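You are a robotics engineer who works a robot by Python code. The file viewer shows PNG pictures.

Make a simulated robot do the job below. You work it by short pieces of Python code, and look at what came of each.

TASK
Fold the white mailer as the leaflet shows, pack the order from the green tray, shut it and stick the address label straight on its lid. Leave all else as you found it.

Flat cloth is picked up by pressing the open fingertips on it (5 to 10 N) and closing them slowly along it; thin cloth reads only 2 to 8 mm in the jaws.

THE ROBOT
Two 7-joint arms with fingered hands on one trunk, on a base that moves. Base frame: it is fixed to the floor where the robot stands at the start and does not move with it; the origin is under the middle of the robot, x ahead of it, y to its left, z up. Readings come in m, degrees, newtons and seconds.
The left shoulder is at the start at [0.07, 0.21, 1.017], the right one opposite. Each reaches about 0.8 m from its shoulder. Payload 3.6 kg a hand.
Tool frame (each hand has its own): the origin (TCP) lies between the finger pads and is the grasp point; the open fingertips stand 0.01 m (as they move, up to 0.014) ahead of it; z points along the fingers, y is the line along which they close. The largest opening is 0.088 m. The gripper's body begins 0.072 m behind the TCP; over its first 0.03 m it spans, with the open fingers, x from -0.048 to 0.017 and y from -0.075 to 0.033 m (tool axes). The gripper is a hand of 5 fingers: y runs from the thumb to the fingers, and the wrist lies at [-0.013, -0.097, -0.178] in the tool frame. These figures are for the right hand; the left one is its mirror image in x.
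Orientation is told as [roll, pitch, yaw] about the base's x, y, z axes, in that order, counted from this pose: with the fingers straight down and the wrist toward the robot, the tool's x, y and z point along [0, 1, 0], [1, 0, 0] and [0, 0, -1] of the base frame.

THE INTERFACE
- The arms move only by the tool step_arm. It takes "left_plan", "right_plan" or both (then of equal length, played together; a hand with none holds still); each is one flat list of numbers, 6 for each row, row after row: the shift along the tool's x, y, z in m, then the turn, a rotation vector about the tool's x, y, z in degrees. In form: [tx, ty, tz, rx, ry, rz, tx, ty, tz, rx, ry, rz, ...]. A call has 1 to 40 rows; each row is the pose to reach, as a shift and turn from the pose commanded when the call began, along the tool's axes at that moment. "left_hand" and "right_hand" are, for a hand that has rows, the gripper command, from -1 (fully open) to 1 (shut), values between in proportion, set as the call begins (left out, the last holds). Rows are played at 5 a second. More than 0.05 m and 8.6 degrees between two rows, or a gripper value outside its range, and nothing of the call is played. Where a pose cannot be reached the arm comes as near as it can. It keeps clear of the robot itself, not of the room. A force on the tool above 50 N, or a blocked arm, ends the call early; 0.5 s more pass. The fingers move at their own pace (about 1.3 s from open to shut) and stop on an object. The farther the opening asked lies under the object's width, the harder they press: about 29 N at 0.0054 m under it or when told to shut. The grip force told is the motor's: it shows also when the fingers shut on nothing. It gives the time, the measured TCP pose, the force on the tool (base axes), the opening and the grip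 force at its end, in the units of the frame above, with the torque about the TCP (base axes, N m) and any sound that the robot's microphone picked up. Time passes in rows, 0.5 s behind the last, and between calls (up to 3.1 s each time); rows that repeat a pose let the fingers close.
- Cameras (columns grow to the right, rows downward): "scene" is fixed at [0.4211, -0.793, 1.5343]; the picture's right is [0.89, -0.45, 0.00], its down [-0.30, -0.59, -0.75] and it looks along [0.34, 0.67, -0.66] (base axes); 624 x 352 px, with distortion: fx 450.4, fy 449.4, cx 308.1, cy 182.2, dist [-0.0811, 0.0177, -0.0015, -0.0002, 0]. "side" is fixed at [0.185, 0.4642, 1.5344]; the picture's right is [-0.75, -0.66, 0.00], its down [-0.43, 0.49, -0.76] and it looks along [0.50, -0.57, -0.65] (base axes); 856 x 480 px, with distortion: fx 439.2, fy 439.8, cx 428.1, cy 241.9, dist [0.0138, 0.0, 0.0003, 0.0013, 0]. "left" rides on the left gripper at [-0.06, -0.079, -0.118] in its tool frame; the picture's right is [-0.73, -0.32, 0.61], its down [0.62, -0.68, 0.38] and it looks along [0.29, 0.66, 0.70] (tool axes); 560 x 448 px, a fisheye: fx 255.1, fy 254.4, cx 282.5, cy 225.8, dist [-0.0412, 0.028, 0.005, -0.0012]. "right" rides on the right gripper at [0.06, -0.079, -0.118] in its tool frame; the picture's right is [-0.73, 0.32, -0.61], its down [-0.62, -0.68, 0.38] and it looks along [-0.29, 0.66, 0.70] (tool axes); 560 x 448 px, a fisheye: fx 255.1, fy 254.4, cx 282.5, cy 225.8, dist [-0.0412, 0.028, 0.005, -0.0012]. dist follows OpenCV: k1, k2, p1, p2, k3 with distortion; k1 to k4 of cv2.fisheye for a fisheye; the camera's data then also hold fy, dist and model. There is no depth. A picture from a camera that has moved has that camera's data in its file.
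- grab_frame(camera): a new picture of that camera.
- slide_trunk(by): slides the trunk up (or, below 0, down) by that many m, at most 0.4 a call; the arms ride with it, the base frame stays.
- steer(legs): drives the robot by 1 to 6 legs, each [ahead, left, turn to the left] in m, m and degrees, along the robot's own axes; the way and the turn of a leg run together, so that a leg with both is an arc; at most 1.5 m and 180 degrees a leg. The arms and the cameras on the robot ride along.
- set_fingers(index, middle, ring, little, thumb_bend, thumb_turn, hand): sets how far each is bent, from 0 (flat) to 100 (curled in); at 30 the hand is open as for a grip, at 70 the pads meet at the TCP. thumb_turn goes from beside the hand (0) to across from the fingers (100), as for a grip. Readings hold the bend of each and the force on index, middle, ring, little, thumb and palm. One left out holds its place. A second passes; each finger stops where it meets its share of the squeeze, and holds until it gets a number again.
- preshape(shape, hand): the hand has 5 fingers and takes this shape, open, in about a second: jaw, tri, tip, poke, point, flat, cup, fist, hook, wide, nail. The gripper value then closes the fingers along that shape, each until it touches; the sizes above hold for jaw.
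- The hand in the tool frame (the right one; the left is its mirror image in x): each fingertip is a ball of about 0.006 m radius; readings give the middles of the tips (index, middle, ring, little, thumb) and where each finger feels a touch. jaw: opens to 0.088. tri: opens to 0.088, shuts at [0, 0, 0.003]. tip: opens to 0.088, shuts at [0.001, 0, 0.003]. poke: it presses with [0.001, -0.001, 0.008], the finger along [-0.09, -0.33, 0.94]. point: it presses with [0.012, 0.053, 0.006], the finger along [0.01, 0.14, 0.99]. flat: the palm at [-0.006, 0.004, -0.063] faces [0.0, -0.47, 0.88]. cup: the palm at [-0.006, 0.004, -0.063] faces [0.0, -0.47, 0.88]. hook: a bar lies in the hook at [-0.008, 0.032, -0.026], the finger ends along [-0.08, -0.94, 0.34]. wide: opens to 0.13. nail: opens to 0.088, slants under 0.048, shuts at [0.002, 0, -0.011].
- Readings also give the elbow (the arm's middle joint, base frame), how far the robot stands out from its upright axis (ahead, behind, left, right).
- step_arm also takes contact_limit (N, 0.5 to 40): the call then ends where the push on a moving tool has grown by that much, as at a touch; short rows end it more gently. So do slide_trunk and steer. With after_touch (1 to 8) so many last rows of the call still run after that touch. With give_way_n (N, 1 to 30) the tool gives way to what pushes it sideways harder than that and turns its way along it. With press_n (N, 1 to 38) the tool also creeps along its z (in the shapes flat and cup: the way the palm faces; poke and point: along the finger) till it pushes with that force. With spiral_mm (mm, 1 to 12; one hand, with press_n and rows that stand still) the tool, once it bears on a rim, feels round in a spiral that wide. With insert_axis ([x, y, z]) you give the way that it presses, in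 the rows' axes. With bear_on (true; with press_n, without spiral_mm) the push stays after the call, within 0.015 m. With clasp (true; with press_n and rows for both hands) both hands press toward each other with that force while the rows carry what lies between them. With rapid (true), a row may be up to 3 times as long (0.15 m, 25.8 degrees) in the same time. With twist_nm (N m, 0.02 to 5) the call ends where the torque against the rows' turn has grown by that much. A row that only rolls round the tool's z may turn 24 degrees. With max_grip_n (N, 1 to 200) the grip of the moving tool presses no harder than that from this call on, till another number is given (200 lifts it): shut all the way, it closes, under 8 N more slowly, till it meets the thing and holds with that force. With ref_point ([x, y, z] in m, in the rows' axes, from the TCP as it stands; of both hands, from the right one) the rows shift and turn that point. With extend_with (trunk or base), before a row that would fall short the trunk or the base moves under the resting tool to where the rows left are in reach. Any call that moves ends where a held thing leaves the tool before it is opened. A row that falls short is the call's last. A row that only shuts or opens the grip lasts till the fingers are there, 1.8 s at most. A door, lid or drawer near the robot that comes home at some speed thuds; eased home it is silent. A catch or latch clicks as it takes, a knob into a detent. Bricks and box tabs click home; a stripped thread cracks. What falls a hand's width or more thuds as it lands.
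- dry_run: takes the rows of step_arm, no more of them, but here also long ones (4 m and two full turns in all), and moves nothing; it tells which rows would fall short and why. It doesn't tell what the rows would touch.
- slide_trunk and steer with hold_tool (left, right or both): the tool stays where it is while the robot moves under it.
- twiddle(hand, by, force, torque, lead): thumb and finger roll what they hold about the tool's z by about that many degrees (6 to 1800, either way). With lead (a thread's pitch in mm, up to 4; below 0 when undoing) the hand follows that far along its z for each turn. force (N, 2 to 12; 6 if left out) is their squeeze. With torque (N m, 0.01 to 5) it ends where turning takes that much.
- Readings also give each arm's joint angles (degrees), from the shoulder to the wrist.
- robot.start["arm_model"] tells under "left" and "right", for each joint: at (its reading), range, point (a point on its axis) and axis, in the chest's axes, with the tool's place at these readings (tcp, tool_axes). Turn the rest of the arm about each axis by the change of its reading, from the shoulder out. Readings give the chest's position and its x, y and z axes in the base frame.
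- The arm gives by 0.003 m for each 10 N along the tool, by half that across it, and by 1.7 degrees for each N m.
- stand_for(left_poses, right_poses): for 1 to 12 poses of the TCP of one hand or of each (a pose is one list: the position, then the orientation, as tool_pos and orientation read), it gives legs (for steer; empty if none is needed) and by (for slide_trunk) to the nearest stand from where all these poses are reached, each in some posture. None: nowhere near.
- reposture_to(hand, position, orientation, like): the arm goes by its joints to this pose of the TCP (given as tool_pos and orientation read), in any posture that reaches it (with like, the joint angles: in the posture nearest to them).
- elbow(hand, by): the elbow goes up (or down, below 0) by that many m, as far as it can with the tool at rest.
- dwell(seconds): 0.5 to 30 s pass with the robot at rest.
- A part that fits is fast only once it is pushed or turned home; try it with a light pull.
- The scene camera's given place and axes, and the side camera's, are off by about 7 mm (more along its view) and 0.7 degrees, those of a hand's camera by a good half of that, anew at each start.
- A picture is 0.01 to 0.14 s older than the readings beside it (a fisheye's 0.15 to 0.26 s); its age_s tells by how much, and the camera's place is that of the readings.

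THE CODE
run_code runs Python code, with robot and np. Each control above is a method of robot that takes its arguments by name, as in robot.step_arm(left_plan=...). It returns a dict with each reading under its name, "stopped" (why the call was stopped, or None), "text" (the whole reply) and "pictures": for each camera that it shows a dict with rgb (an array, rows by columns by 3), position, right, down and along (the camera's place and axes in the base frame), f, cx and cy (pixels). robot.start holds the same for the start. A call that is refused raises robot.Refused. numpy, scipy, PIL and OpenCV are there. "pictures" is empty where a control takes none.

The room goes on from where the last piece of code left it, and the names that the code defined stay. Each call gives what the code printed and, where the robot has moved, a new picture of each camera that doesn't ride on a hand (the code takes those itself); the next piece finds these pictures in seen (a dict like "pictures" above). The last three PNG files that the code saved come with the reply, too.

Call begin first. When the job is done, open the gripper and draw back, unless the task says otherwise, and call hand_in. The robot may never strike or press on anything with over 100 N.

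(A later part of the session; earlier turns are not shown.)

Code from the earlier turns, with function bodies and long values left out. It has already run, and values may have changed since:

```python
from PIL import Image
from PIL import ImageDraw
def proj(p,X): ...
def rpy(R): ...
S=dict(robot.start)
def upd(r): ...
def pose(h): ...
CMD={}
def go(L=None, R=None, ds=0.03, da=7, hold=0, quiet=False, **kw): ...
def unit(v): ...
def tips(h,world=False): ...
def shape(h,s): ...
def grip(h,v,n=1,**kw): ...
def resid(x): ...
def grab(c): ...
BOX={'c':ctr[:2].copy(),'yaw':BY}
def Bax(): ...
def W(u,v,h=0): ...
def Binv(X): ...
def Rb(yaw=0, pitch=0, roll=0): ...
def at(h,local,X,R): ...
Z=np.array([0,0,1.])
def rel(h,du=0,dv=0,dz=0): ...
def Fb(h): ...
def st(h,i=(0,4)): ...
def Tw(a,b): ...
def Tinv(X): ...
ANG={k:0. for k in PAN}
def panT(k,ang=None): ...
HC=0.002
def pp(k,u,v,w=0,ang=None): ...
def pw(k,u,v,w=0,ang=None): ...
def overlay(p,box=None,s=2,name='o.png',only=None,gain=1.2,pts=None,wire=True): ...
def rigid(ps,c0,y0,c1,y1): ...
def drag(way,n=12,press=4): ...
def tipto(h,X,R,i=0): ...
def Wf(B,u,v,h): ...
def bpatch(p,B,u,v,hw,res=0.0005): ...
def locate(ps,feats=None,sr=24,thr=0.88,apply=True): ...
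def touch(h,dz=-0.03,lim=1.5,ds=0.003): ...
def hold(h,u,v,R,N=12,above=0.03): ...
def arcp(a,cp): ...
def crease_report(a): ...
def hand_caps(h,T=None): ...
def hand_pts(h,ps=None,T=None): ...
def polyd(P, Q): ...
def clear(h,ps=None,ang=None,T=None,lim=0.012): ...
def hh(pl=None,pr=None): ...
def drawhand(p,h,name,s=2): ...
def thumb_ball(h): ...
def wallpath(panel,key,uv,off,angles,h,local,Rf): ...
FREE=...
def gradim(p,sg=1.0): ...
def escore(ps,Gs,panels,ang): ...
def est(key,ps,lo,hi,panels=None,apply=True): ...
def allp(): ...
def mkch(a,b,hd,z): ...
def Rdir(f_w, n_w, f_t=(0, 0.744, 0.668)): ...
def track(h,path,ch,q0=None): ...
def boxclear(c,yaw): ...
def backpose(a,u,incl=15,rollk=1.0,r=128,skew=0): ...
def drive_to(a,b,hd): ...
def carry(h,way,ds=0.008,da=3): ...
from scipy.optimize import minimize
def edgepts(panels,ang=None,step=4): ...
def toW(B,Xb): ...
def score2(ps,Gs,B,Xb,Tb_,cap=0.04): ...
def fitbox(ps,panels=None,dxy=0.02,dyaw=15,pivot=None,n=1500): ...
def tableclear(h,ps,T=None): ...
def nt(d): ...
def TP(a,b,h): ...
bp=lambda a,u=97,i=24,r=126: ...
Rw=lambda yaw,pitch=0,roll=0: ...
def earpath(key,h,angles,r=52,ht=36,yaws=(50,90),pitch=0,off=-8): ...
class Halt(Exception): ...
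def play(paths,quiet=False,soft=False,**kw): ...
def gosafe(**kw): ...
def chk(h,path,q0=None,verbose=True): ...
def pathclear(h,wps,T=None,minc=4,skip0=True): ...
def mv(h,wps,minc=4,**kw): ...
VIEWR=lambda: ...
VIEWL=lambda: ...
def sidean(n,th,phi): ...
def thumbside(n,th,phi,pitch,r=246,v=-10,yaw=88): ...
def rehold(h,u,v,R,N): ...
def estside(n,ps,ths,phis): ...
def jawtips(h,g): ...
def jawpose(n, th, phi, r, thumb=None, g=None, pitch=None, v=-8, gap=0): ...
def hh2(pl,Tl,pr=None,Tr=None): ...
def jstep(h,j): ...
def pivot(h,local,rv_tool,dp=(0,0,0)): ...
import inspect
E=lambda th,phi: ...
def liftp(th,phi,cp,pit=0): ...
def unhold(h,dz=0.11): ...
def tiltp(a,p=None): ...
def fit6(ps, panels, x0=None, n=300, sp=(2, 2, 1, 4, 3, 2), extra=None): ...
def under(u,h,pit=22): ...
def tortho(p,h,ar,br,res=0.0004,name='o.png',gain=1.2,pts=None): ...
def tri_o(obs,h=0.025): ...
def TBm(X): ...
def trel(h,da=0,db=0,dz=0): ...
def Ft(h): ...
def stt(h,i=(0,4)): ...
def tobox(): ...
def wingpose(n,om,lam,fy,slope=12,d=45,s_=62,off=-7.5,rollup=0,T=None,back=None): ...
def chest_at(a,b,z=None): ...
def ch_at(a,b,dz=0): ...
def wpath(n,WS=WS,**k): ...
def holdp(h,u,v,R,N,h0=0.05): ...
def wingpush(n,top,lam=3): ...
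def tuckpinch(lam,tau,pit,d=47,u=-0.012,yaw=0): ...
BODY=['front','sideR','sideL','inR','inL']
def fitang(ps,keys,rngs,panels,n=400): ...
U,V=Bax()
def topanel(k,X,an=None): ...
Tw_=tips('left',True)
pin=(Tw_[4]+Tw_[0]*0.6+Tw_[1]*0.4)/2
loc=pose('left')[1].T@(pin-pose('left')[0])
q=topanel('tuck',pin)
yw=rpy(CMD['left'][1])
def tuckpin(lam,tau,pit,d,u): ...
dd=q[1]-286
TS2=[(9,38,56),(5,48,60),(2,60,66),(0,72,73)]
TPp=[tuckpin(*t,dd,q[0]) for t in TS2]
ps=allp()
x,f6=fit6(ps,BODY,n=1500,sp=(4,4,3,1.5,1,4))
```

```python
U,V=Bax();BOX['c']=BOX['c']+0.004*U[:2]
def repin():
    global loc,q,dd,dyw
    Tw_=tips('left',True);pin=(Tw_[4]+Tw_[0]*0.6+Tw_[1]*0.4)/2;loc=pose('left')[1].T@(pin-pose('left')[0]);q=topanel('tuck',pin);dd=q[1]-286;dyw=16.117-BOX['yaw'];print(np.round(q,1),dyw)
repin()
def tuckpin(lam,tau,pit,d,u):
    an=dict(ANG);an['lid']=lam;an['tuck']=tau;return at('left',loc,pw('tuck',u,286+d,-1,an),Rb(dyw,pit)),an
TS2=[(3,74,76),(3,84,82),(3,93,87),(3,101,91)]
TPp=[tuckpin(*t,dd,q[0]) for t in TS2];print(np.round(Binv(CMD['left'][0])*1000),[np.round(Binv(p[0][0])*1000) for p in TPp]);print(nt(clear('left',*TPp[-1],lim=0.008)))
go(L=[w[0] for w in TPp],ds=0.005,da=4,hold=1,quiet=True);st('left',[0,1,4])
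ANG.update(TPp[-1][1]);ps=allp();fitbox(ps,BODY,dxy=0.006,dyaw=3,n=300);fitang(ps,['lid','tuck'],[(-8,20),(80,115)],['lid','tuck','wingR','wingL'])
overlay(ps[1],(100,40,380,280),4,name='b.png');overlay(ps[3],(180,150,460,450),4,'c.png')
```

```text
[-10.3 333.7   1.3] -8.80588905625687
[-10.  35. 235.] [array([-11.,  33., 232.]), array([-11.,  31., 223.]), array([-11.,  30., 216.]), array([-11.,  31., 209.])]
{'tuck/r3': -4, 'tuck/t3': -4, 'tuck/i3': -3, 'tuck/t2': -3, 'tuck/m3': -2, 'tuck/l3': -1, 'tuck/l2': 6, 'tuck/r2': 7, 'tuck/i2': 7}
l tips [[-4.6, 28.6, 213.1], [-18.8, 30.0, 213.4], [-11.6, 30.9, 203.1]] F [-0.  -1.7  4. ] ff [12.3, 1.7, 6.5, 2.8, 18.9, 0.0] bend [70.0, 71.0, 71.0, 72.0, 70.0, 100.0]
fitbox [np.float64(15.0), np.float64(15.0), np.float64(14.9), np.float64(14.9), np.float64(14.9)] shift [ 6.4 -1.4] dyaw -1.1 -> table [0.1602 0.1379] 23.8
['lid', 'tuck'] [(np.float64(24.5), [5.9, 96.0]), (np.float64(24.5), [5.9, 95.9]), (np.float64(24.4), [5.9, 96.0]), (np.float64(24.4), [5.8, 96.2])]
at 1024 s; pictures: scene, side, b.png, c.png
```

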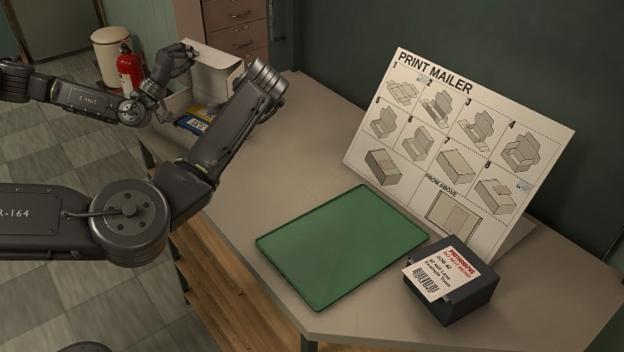

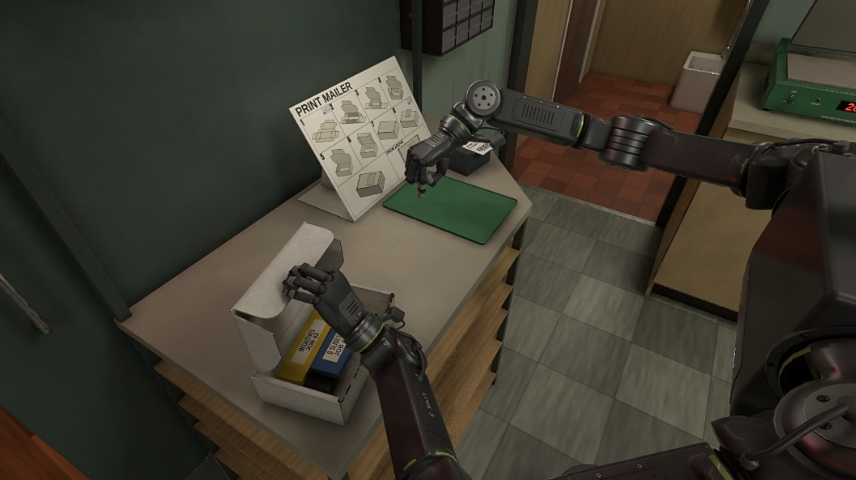

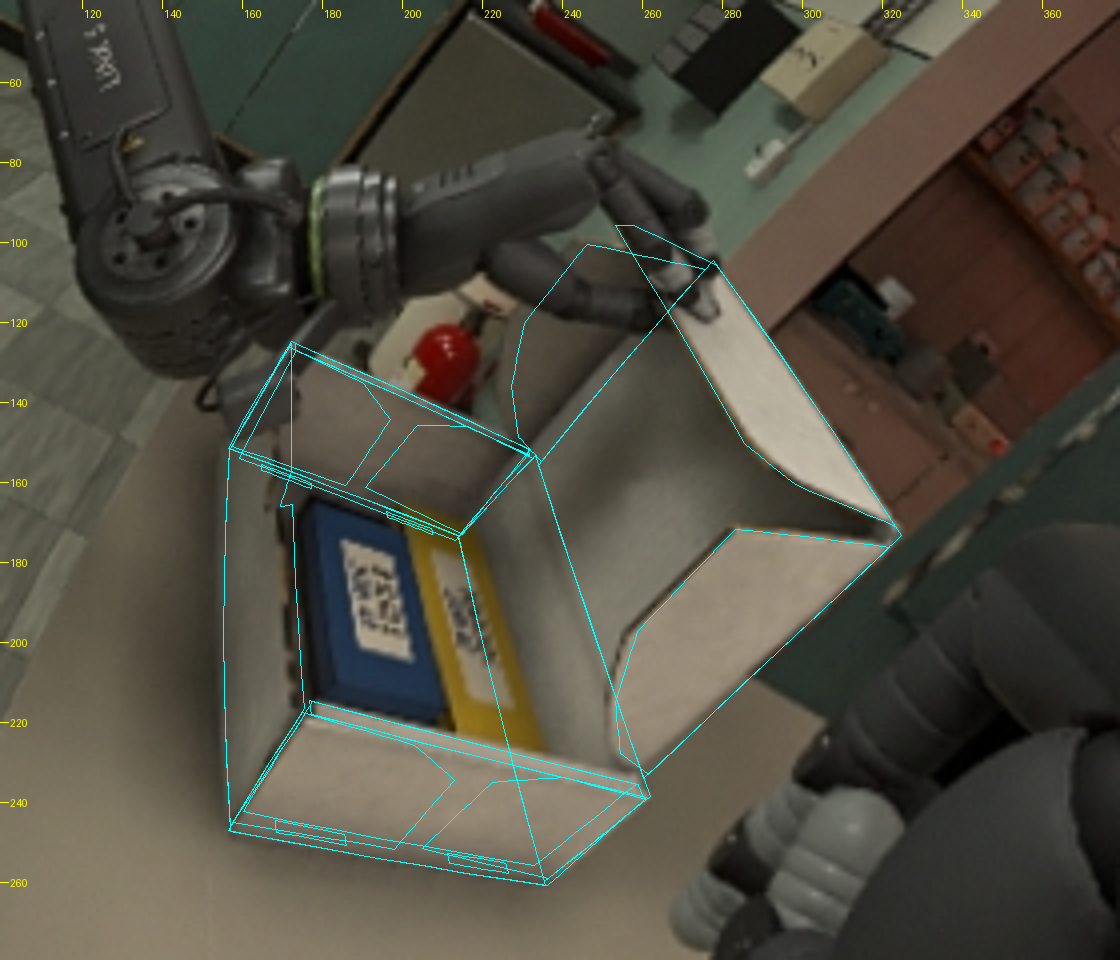

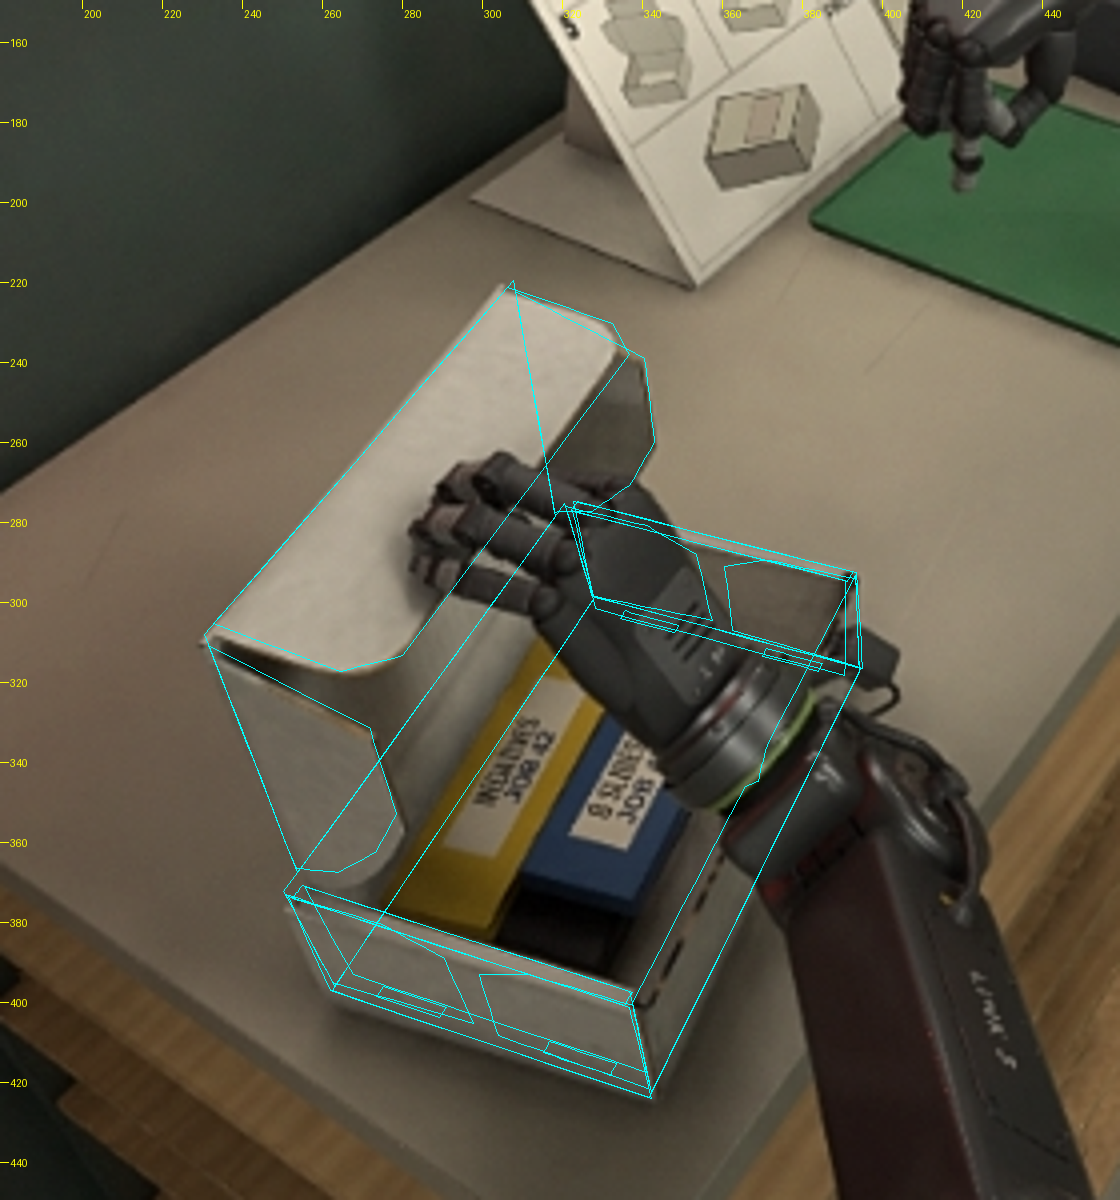

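```python
U,V=Bax();BOX['c']=BOX['c']-0.003*U[:2]-0.002*V[:2];repin()
TPp=[tuckpin(*t,dd,q[0]) for t in [(5,86,84),(5,75,76),(5,64,67)]]
go(L=[w[0] for w in TPp],ds=0.006,da=4,hold=1,quiet=True);st('left',[0,1,4])
grip('left',0.2,2,soft=True)
go(L=(CMD['left'][0]-0.06*CMD['left'][1][:,2],CMD['left'][1]),ds=0.015,quiet=True)
ANG.update(TPp[-1][1]);ps=allp();fitbox(ps,BODY,dxy=0.006,dyaw=3,n=300);fitang(ps,['lid','tuck'],[(-8,20),(40,90)],['lid','tuck','wingR','wingL'])
overlay(ps[1],(100,40,380,280),4,name='b.png');overlay(ps[0],name='a.png')
```

```text
[-12.4 332.9   0.1] -7.669361419541122
l tips [[-5.9, 34.0, 237.2], [-20.8, 36.3, 238.2], [-11.3, 31.7, 227.8]] F [ 0.1  0.5 -0.1] ff [11.3, 0.6, 6.3, 1.5, 20.1, 0.0] bend [70.0, 71.0, 72.0, 72.0, 69.0, 100.0]
fitbox [np.float64(17.1), np.float64(17.1), np.float64(17.1), np.float64(17.1), np.float64(17.0)] shift [-1.4  5.4] dyaw 3.5 -> table [0.1522 0.1349] 27.3
['lid', 'tuck'] [(np.float64(21.0), [4.2, 64.8]), (np.float64(21.0), [4.2, 64.8]), (np.float64(21.0), [4.3, 64.8]), (np.float64(21.0), [4.2, 64.8])]
at 1029 s; pictures: scene, side, b.png, a.png
```

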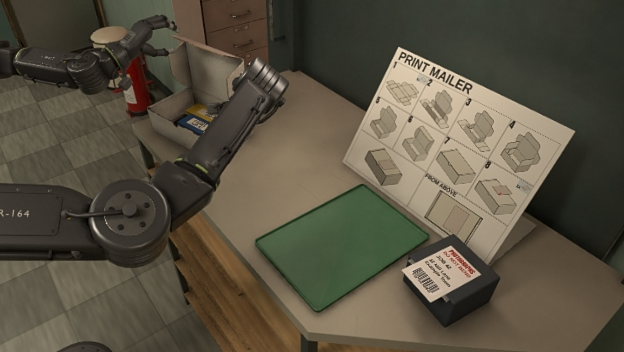

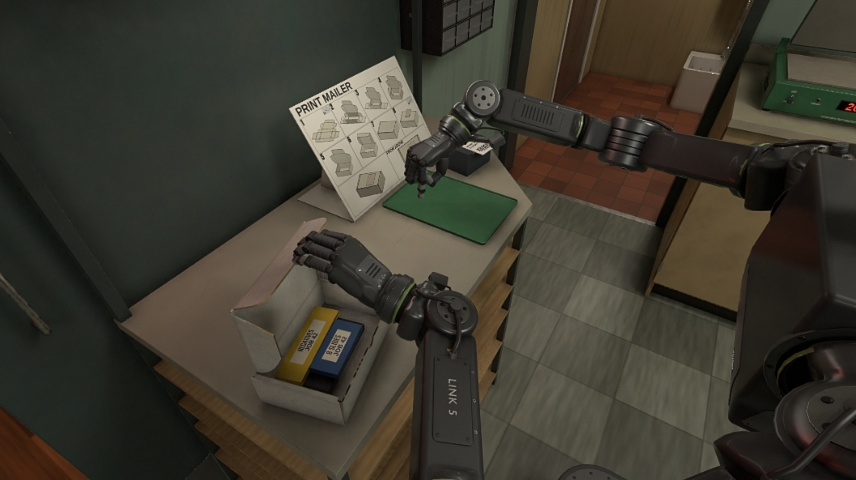

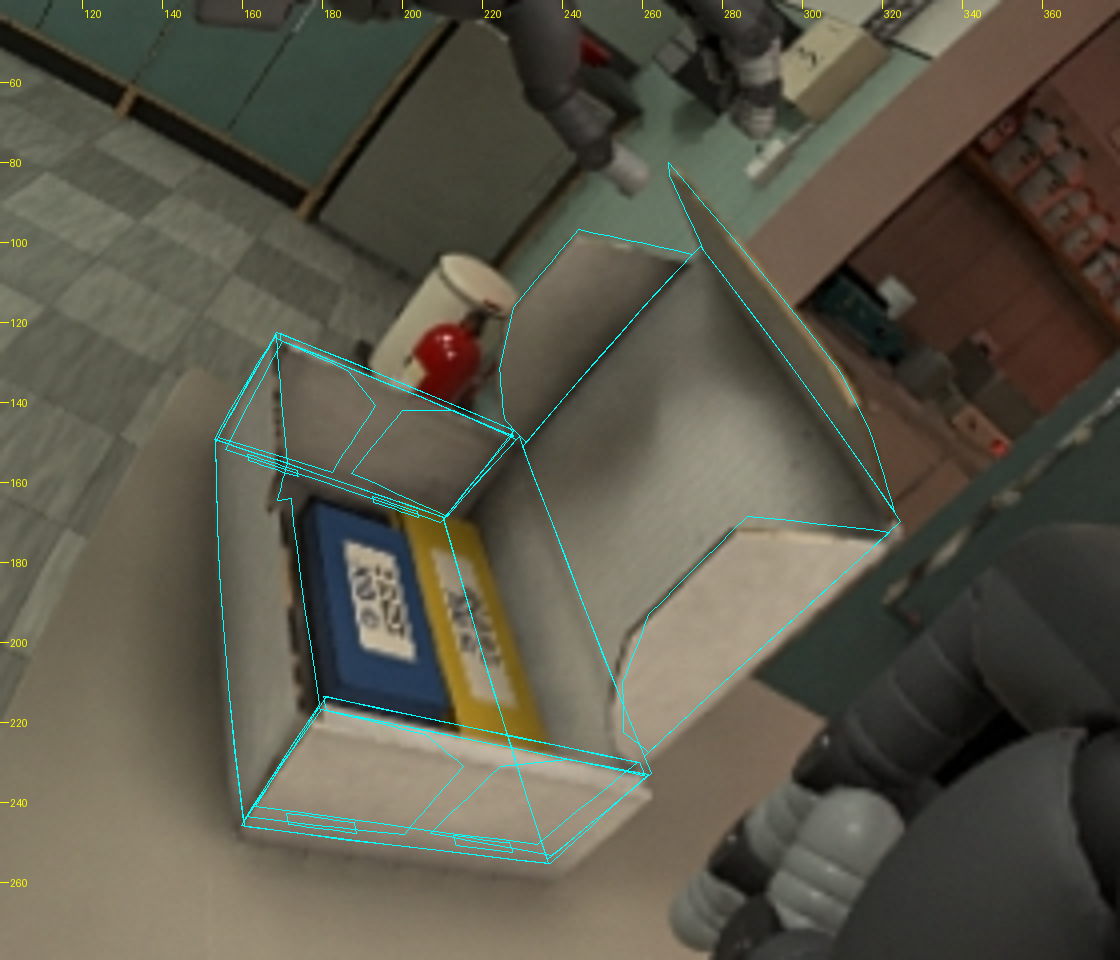

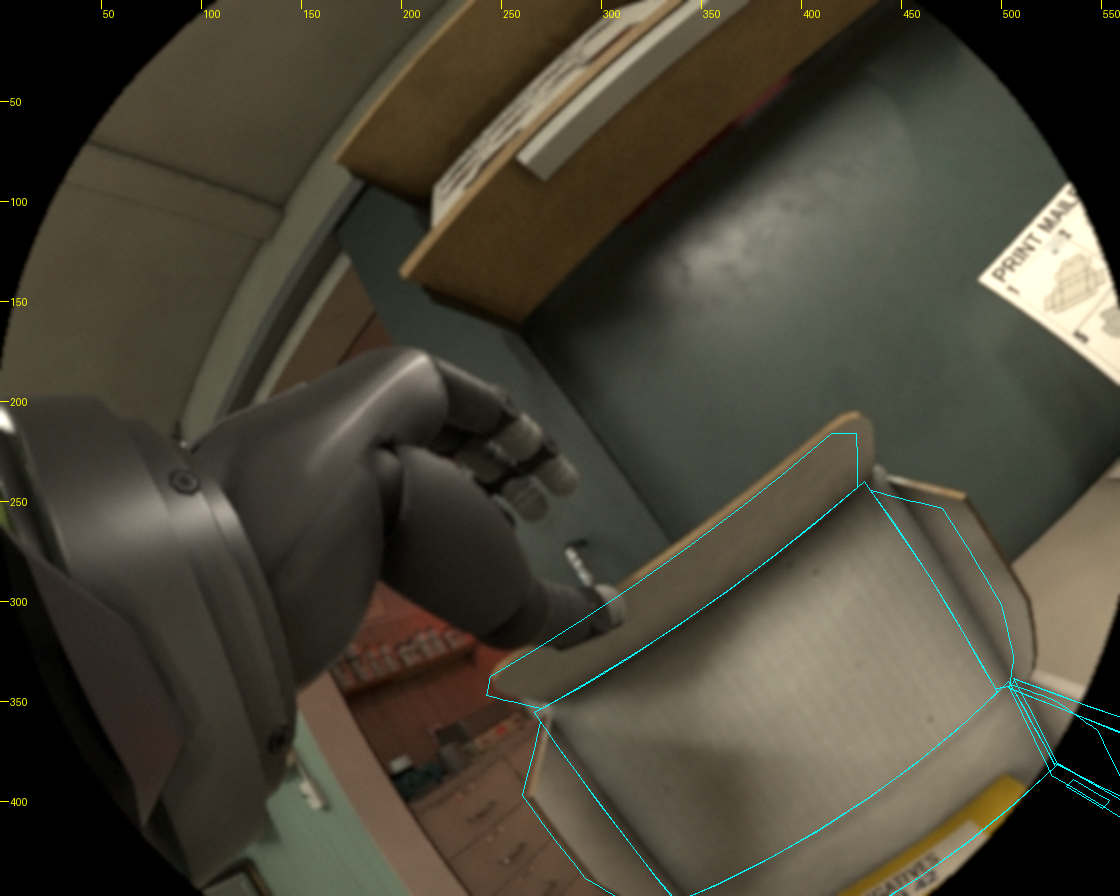

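```python
U,V=Bax();BOX['c']=BOX['c']+0.003*U[:2];BOX['yaw']-=0.7
mv('left',[(W(-0.04,-0.10,0.27),Rb(-15,45)),(W(-0.2,-0.08,0.22),Rb(-50,20))],ds=0.025)
shape('left','poke');upd(robot.dwell(seconds=0.5));PK={h:tips(h).copy() for h in ('left','right')};print(np.round(PK['left'][0]*1000,1),np.round(PK['right'][0]*1000,1),S['left_joint angles'])
def ontuck(lam,tau,d,pit,yaw=20,u=0,off=-8):
    an=ANG|{'lid':lam,'tuck':tau};return at('right',PK['right'][0],pw('tuck',u,286+d,off,an),Rb(yaw,pit)),an
def onlid(lam,s,u=-25,yaw=-80,pit=15,roll=None,off=-8):
    an=ANG|{'lid':lam};beta=180-an['back']-lam;roll=-np.clip(beta-15,0,25) if roll is None else roll
    return at('left',PK['left'][0],pw('lid',u,141+s,off,an),Rb(yaw,pit,roll)),an
B1=[(4,65,20,8),(15,68,20,12),(28,70,20,18),(42,72,20,25),(55,73,20,32),(55,75,48,42),(58,95,48,50),(66,108,48,56)]
RPp=[ontuck(*b) for b in B1];LPp=[onlid(l,45) for l in (55,58,66,90)]
print(np.round(LPp[0][0][1][:,2]@np.c_[U,V,Z],2))
for b,(p,an) in zip(B1,RPp): print(b,clear('right',p,an,lim=0.006))
for (p,an) in LPp: print(clear('left',p,an,lim=0.008),hh2(p,None,RPp[4][0],None),hh2(p,None,RPp[-1][0],None))
for a in (0.10,0.18,0.26):
  for b in (-0.38,-0.44):
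    ch=ch_at(a,b);r=track('right',[w[0] for w in RPp],ch);l=track('left',[w[0] for w in LPp],ch)
    print(a,b,'R',r and (round(r[0],4),round(r[1],2),np.round(r[2][0]).tolist(),np.round(r[2][-1]).tolist()),'L',l and (round(l[0],4),round(l[1],2),np.round(l[2][0]).tolist()))
```

```text
[-1.8 -0.3  2.6] [ 2.1 -0.4  2.9] [70.6, 85.1, -69.4, 104.4, 109.7, -37.1, -25.2]
[ 0.32 -0.35 -0.88]
(4, 65, 20, 8) {'tuck/i3': 0}
(15, 68, 20, 12) {'tuck/i3': 0}
(28, 70, 20, 18) {'tuck/i3': 0}
(42, 72, 20, 25) {'tuck/i3': 0}
(55, 73, 20, 32) {'tuck/i3': 0}
(55, 75, 48, 42) {'tuck/i3': 0}
(58, 95, 48, 50) {'tuck/i3': 0}
(66, 108, 48, 56) {'tuck/i3': 0}
{'lid/i3': 0} (101, 't2', 'i3') (105, 'i3', 'i3')
{'lid/i3': 0} (99, 'palm', 'm1') (103, 'i3', 'i3')
{'lid/i3': 0} (85, 'palm', 'm1') (99, 'i3', 'i3')
{'lid/i3': 0} (67, 'palm', 'i3') (85, 't2', 'i3')
0.1 -0.38 R (np.float64(0.0), np.float64(0.93), [94.0, 37.0, -88.0, 101.0, 70.0, -55.0, 35.0], [-0.0, 46.0, -38.0, 125.0, -61.0, -14.0, 95.0]) L (np.float64(0.0), np.float64(0.66), [60.0, 26.0, -63.0, 76.0, 101.0, -54.0, -21.0])
0.1 -0.44 R (np.float64(0.0), np.float64(0.77), [91.0, 30.0, -84.0, 84.0, 75.0, -54.0, 22.0], [7.0, 39.0, -35.0, 115.0, -36.0, -7.0, 72.0]) L (np.float64(0.0), np.float64(0.75), [65.0, 15.0, -60.0, 52.0, 105.0, -61.0, -35.0])
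0.18 -0.38 R (np.float64(0.0), np.float64(0.89), [97.0, 24.0, -92.0, 94.0, 67.0, -55.0, 44.0], [15.0, 39.0, -59.0, 122.0, -55.0, -28.0, 85.0]) L (np.float64(0.0), np.float64(0.72), [58.0, 35.0, -60.0, 78.0, 108.0, -58.0, -29.0])
0.18 -0.44 R (np.float64(0.0), np.float64(0.73), [92.0, 18.0, -86.0, 77.0, 71.0, -54.0, 29.0], [18.0, 32.0, -51.0, 112.0, -45.0, -19.0, 77.0]) L (np.float64(0.0), np.float64(0.77), [82.0, 27.0, -99.0, 54.0, -31.0, 52.0, 128.0])
0.26 -0.38 R (np.float64(0.0), np.float64(0.81), [98.0, 10.0, -93.0, 84.0, 66.0, -55.0, 48.0], [21.0, 25.0, -66.0, 116.0, -52.0, -35.0, 77.0]) L (np.float64(0.0), np.float64(0.78), [82.0, 47.0, -99.0, 76.0, -34.0, 50.0, 128.0])
0.26 -0.44 R (np.float64(0.0), np.float64(0.69), [93.0, 4.0, -87.0, 65.0, 70.0, -54.0, 31.0], [26.0, 22.0, -62.0, 106.0, -48.0, -28.0, 78.0]) L (np.float64(0.0), np.float64(0.75), [80.0, 34.0, -96.0, 51.0, -31.0, 61.0, 122.0])
at 1034 s; pictures: scene, side
```

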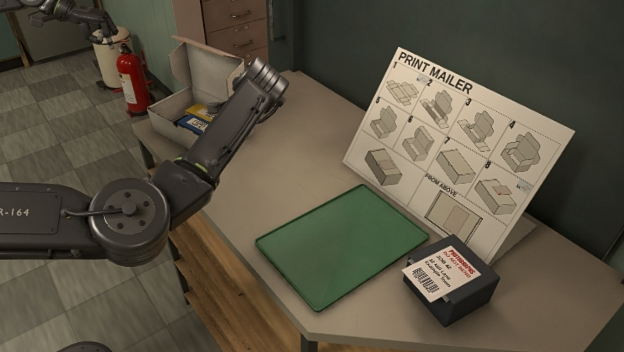

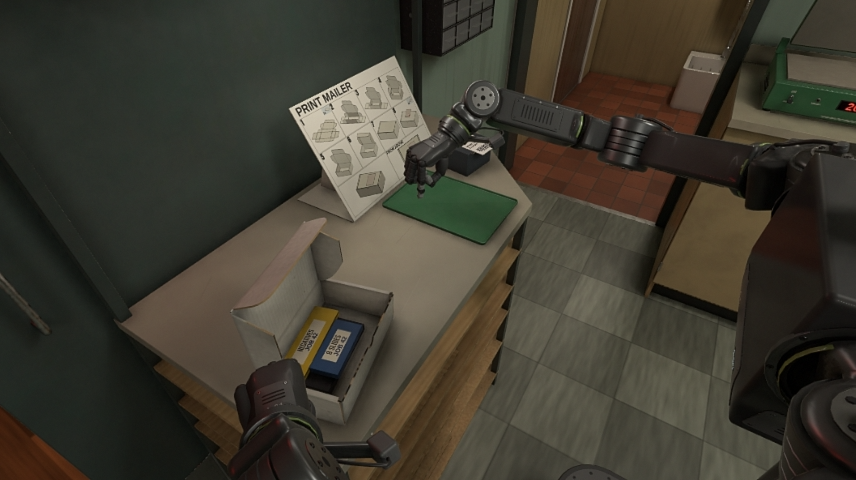

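```python
mv('right',[(TP(0.54,0.02,0.19),Rw(60,10))])
drive_to(0.20,-0.42,10.9)
VS=[]
for l,r in [((W(-0.25,0.0,0.11),Rb(-75,5)),(W(0.25,-0.03,0.11),Rb(60,5))),((W(-0.17,-0.14,0.12),Rb(-45,15)),(W(0.13,-0.17,0.11),Rb(20,15)))]:
    chk('left',[l]);chk('right',[r]);mv('left',[l]);mv('right',[r]);VS+=allp()[:2]
VS+=allp()[2:]
overlay(VS[1],(80,20,440,300),3,name='a.png');overlay(VS[3],(60,20,420,300),3,name='b.png');overlay(VS[2],(140,20,500,300),3,name='c.png')
```

```text
None [0.0872, 0.0791, 10.8] [ 0.1977 -0.4167]
    ([59, 75, -68, 104, 107, -50, -42], np.float64(0.0), 30)
    ([71, 44, -71, 69, 111, -66, -61], np.float64(0.0), 14)
    ([48, 83, -73, 144, 23, -48, 60], np.float64(56.8), 0)
    ([40, 64, -59, 138, 35, -51, 41], np.float64(0.0), 6)
>> left hand out of reach, approached as far as the arm can: row 6 (row 6: joint 4 at its end (1 is at the shoulder); short by 0.028 m and 5.0 degrees)
L p [0.4359 0.3389 0.971 ] o [0.7, -13.4, -23.3] F [0.5, -0.1, 0.6] w 0.0 g 0.1 ff [0.0, 0.1, 0.1, 0.1, 0.0, 0.1] q [55, 85, -76, 144, 36, -39, 46]
Traceback (most recent call last):
  File "code161", line 5, in <module>
    chk('left',[l]);chk('right',[r]);mv('left',[l]);mv('right',[r]);VS+=allp()[:2]
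                                     ~~^^^^^^^^^^^^
  File "code69", line 17, in mv
    kw.setdefault('quiet',True);return go(**{h[0].upper():wps},**kw)
                                       ~~^^^^^^^^^^^^^^^^^^^^^^^^^^^
  File "code7", line 61, in go
    return play(paths,quiet=quiet,**kw)
  File "code64", line 22, in play
    if bad and not soft: raise Halt(bad)
                         ^^^^^^^^^^^^^^^
Halt: out of reach
at 1043 s; pictures: scene, side
```

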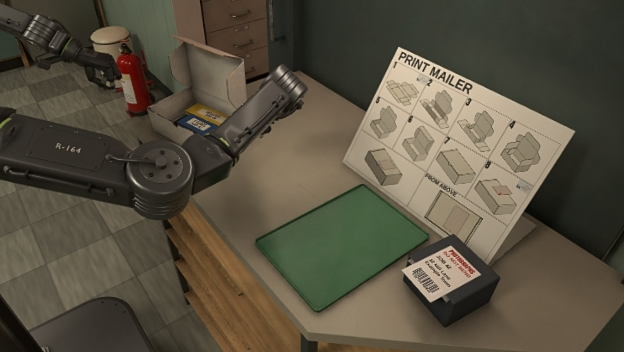

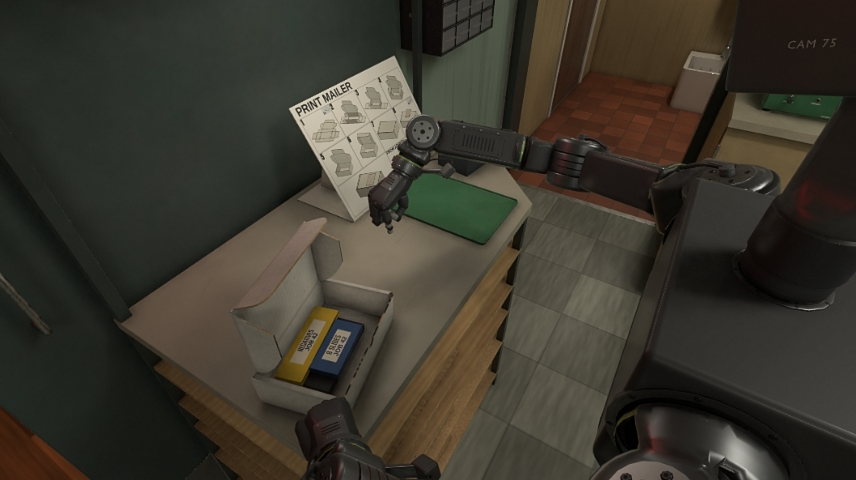

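```python
mv('right',[(W(0.13,-0.14,0.12),Rb(20,12))]);VS+=allp()
mv('left',[(W(-0.24,-0.02,0.12),Rb(-75,8))])
overlay(VS[1],(80,20,440,300),3,name='a.png');overlay(VS[3],(60,20,420,300),3,name='b.png');overlay(VS[2],(140,20,500,300),3,name='c.png')
```

```text
at 1046 s; pictures: scene, side, a.png, b.png, c.png
```

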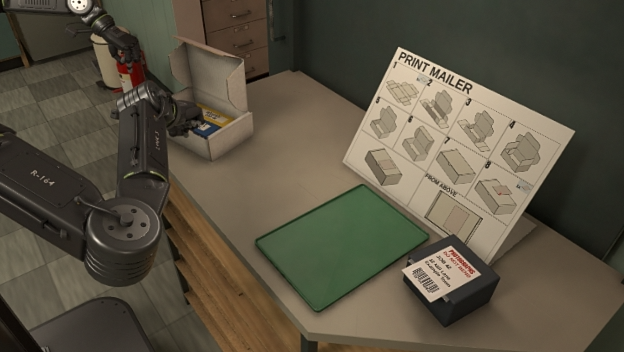

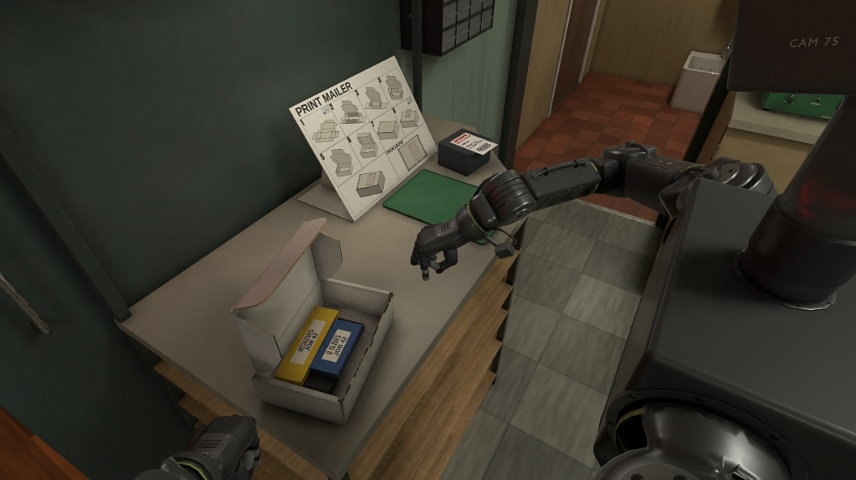

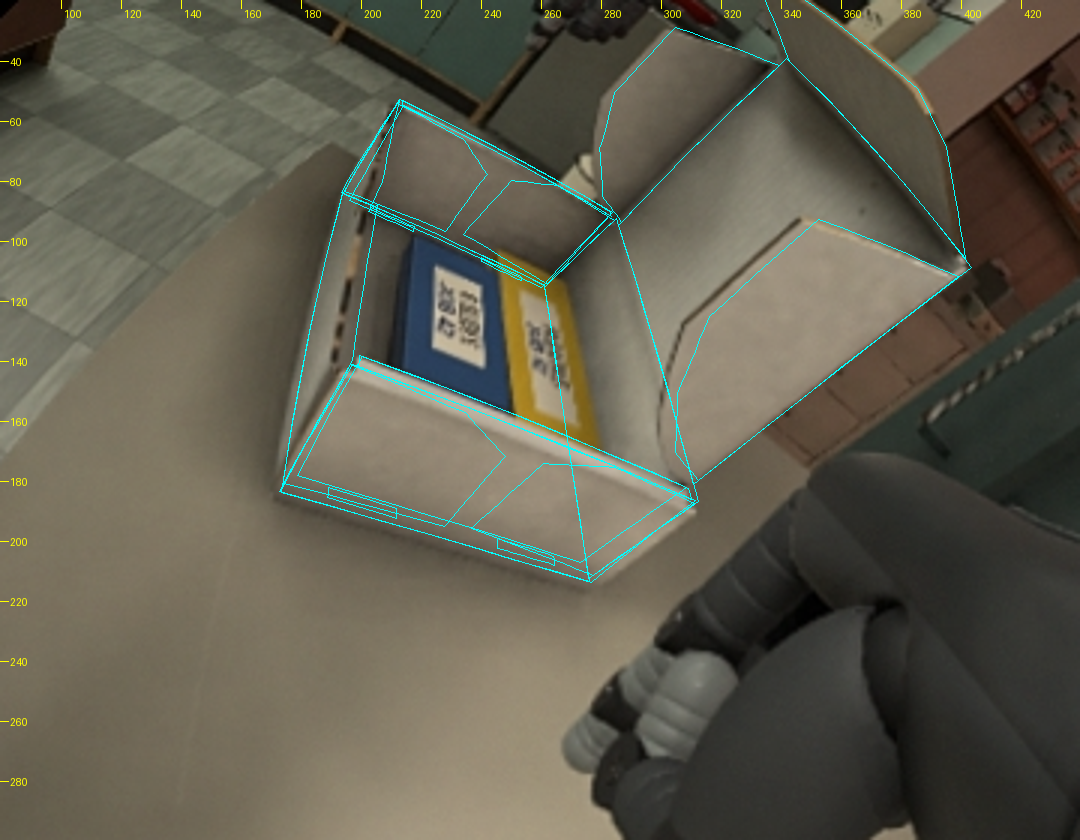

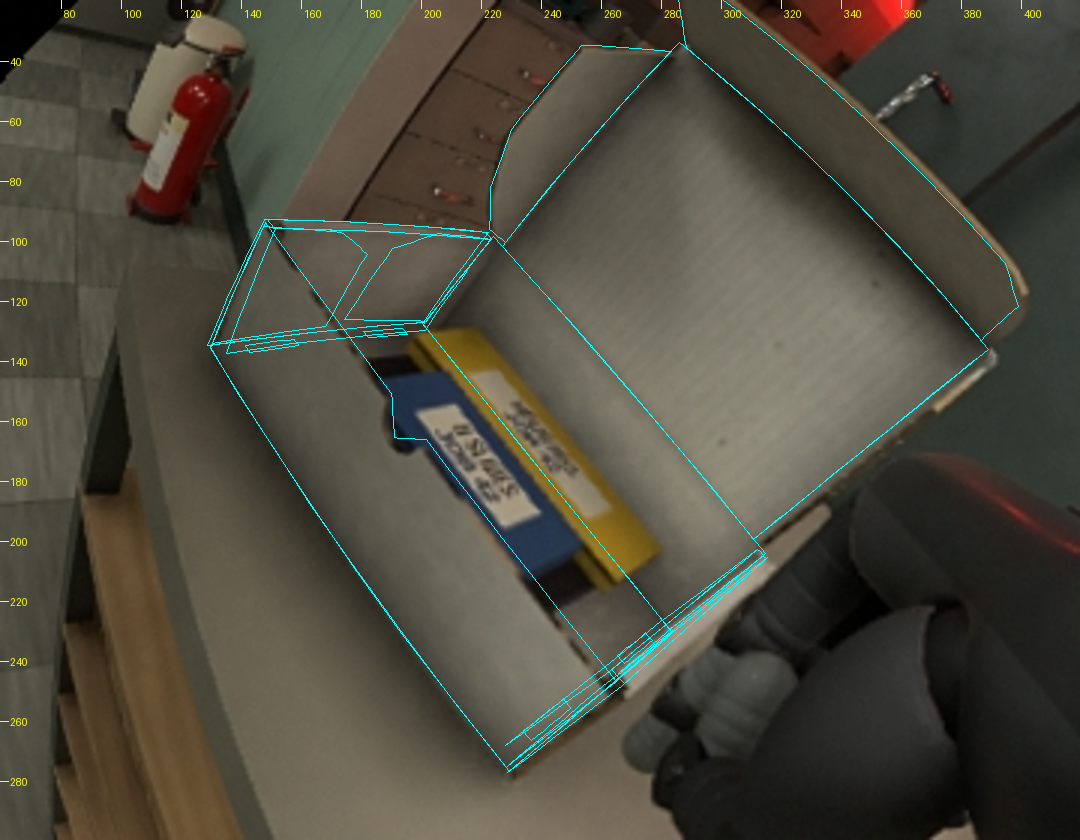

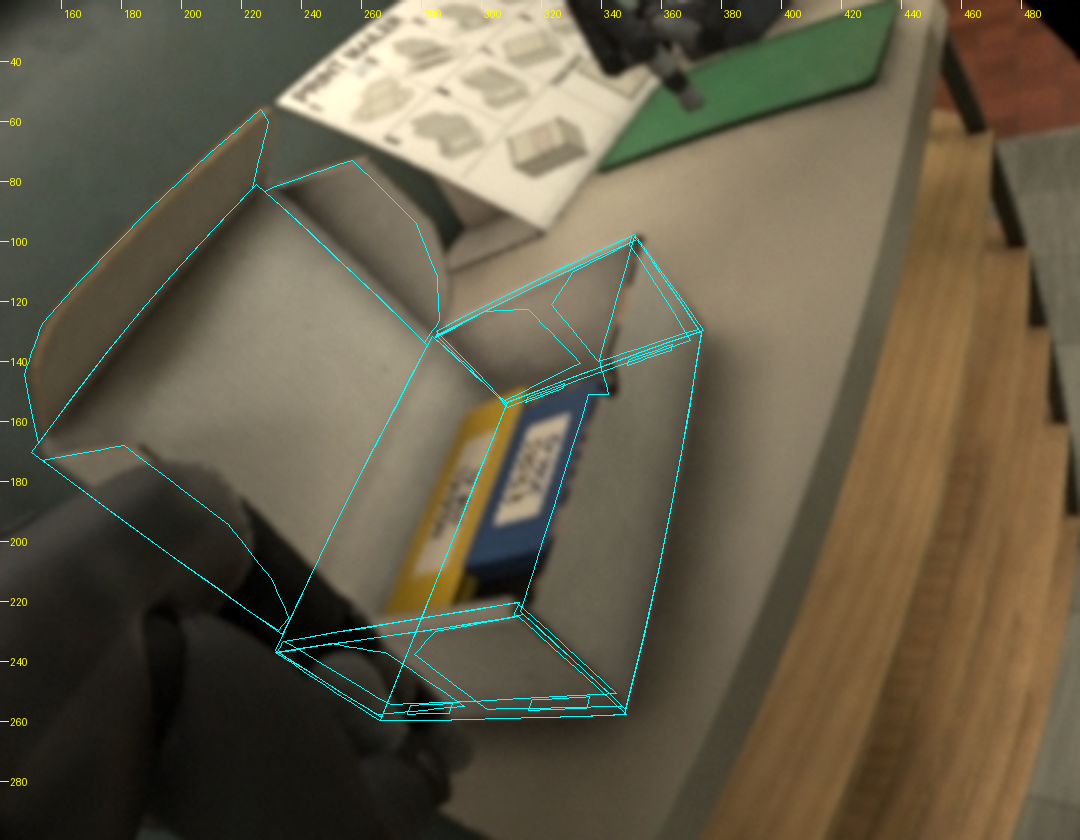

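```python
def segpts(segs,step=0.004):
    Xs=[];Ts=[]
    for a,b in segs:
        a,b=np.array(a,float)/1000,np.array(b,float)/1000;n=max(2,int(np.linalg.norm(b-a)/step));Xs.append(a+np.outer((np.arange(n)+.5)/n,b-a));Ts.append(np.tile(unit(b-a),(n,1)))
    return np.vstack(Xs),np.vstack(Ts)
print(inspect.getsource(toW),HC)
def bodysegs(hw,hd,ht,hi,fv):
    s=[((-hw+4,-hd,0),(hw-4,-hd,0)),((-hw+4,-fv,ht-2),(-12,-fv,ht-2)),((12,-fv,ht-2),(hw-4,-fv,ht-2))]
    for g in (1,-1): s+=[((g*hw,-hd,0),(g*hw,hd,0)),((g*hw,-hd,0),(g*hw,-hd,ht)),((g*hw,hd,0),(g*hw,hd,ht)),((g*hi,-hd+3,ht),(g*hi,hd-3,ht)),((g*hw,-hd,ht-1),(g*hw,hd,ht-1))]
    return s
def fitbody(ps,dims=False,sp=(3,3,1.5),n=300,apply=True):
    global DIM
    G2=[gradim(p,1.8) for p in ps];G1=[gradim(p,0.9) for p in ps];rng=np.random.default_rng(0);U,V=Bax();c0,y0=BOX['c'].copy(),BOX['yaw']
    mk=lambda x:{'c':c0+(x[0]*U[:2]+x[1]*V[:2])/1000,'yaw':y0+x[2]}
    fixed=segpts(bodysegs(*DIM))
    def sc(x,G,*a):
        Xb,T_=segpts(bodysegs(*(DIM+x[3:]))) if dims else fixed;return score2(ps,G,mk(x),Xb-[0,0,HC],T_,*a)
    k=8 if dims else 3;C=rng.normal(0,1,(n,k))*(list(sp)+[1.5]*5)[:k];C[0]=0;s=[sc(x,G2,0.025) for x in C];res=[]
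    for i in np.argsort(s)[::-1][:4]:
        r=minimize(lambda x:-sc(x,G1),C[i],method='Nelder-Mead',options=dict(initial_simplex=C[i]+np.r_[np.zeros((1,k)),np.eye(k)],xatol=.05,fatol=1e-5));res.append((r.fun,r.x))
    res.sort(key=lambda t:t[0]);x=res[0][1]
    if apply:
        BOX.update(mk(x))
        if dims: DIM=DIM+x[3:]
    print('body',[(round(-f*1000,1),np.round(x,1).tolist()) for f,x in res[:3]],np.round(Tinv(BOX['c']),4),round(BOX['yaw'],1),np.round(DIM,1))
DIM=np.array([117,74.5,72,107.5,78.])
fitbody(VS,dims=True,n=800)
ANG['front']=86
fitang(VS,['back','lid','tuck'],[(82,90),(0,10),(58,70)],['lid','tuck','wingR','wingL'],n=200)
est('wingR',VS,75,105);est('wingL',VS,75,105)
def bover(p,box,s,name,**k):
    overlay(p,box,s,name,only=['lid','tuck','wingR','wingL'],**k);im=Image.open(name);d=ImageDraw.Draw(im);x0,y0=(box or (0,0))[:2]
    for a,b in bodysegs(*DIM):
        uv=proj(p,np.array([W(*(x/1000)) for x in np.linspace(a,b,8)]));d.line([((x-x0+.5)*s,(y-y0+.5)*s) for x,y in uv],fill=(255,255,0))
    im.save(name)
bover(VS[1],(80,20,440,300),3,'a.png');bover(VS[3],(60,20,420,300),3,'b.png');bover(VS[0],(140,0,500,280),3,'c.png')
```

```text
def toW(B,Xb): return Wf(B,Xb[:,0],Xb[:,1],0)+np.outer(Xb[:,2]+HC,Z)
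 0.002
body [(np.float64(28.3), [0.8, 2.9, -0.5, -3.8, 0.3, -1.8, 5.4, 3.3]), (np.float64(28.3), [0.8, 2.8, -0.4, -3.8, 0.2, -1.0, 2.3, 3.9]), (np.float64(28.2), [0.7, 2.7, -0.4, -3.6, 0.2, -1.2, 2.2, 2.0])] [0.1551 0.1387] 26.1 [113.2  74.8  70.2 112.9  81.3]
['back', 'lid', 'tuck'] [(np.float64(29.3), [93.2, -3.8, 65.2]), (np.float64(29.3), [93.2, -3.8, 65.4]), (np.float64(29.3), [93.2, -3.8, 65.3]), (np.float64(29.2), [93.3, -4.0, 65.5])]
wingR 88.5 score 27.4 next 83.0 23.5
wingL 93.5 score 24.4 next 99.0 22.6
at 1046 s; pictures: a.png, b.png, c.png
```

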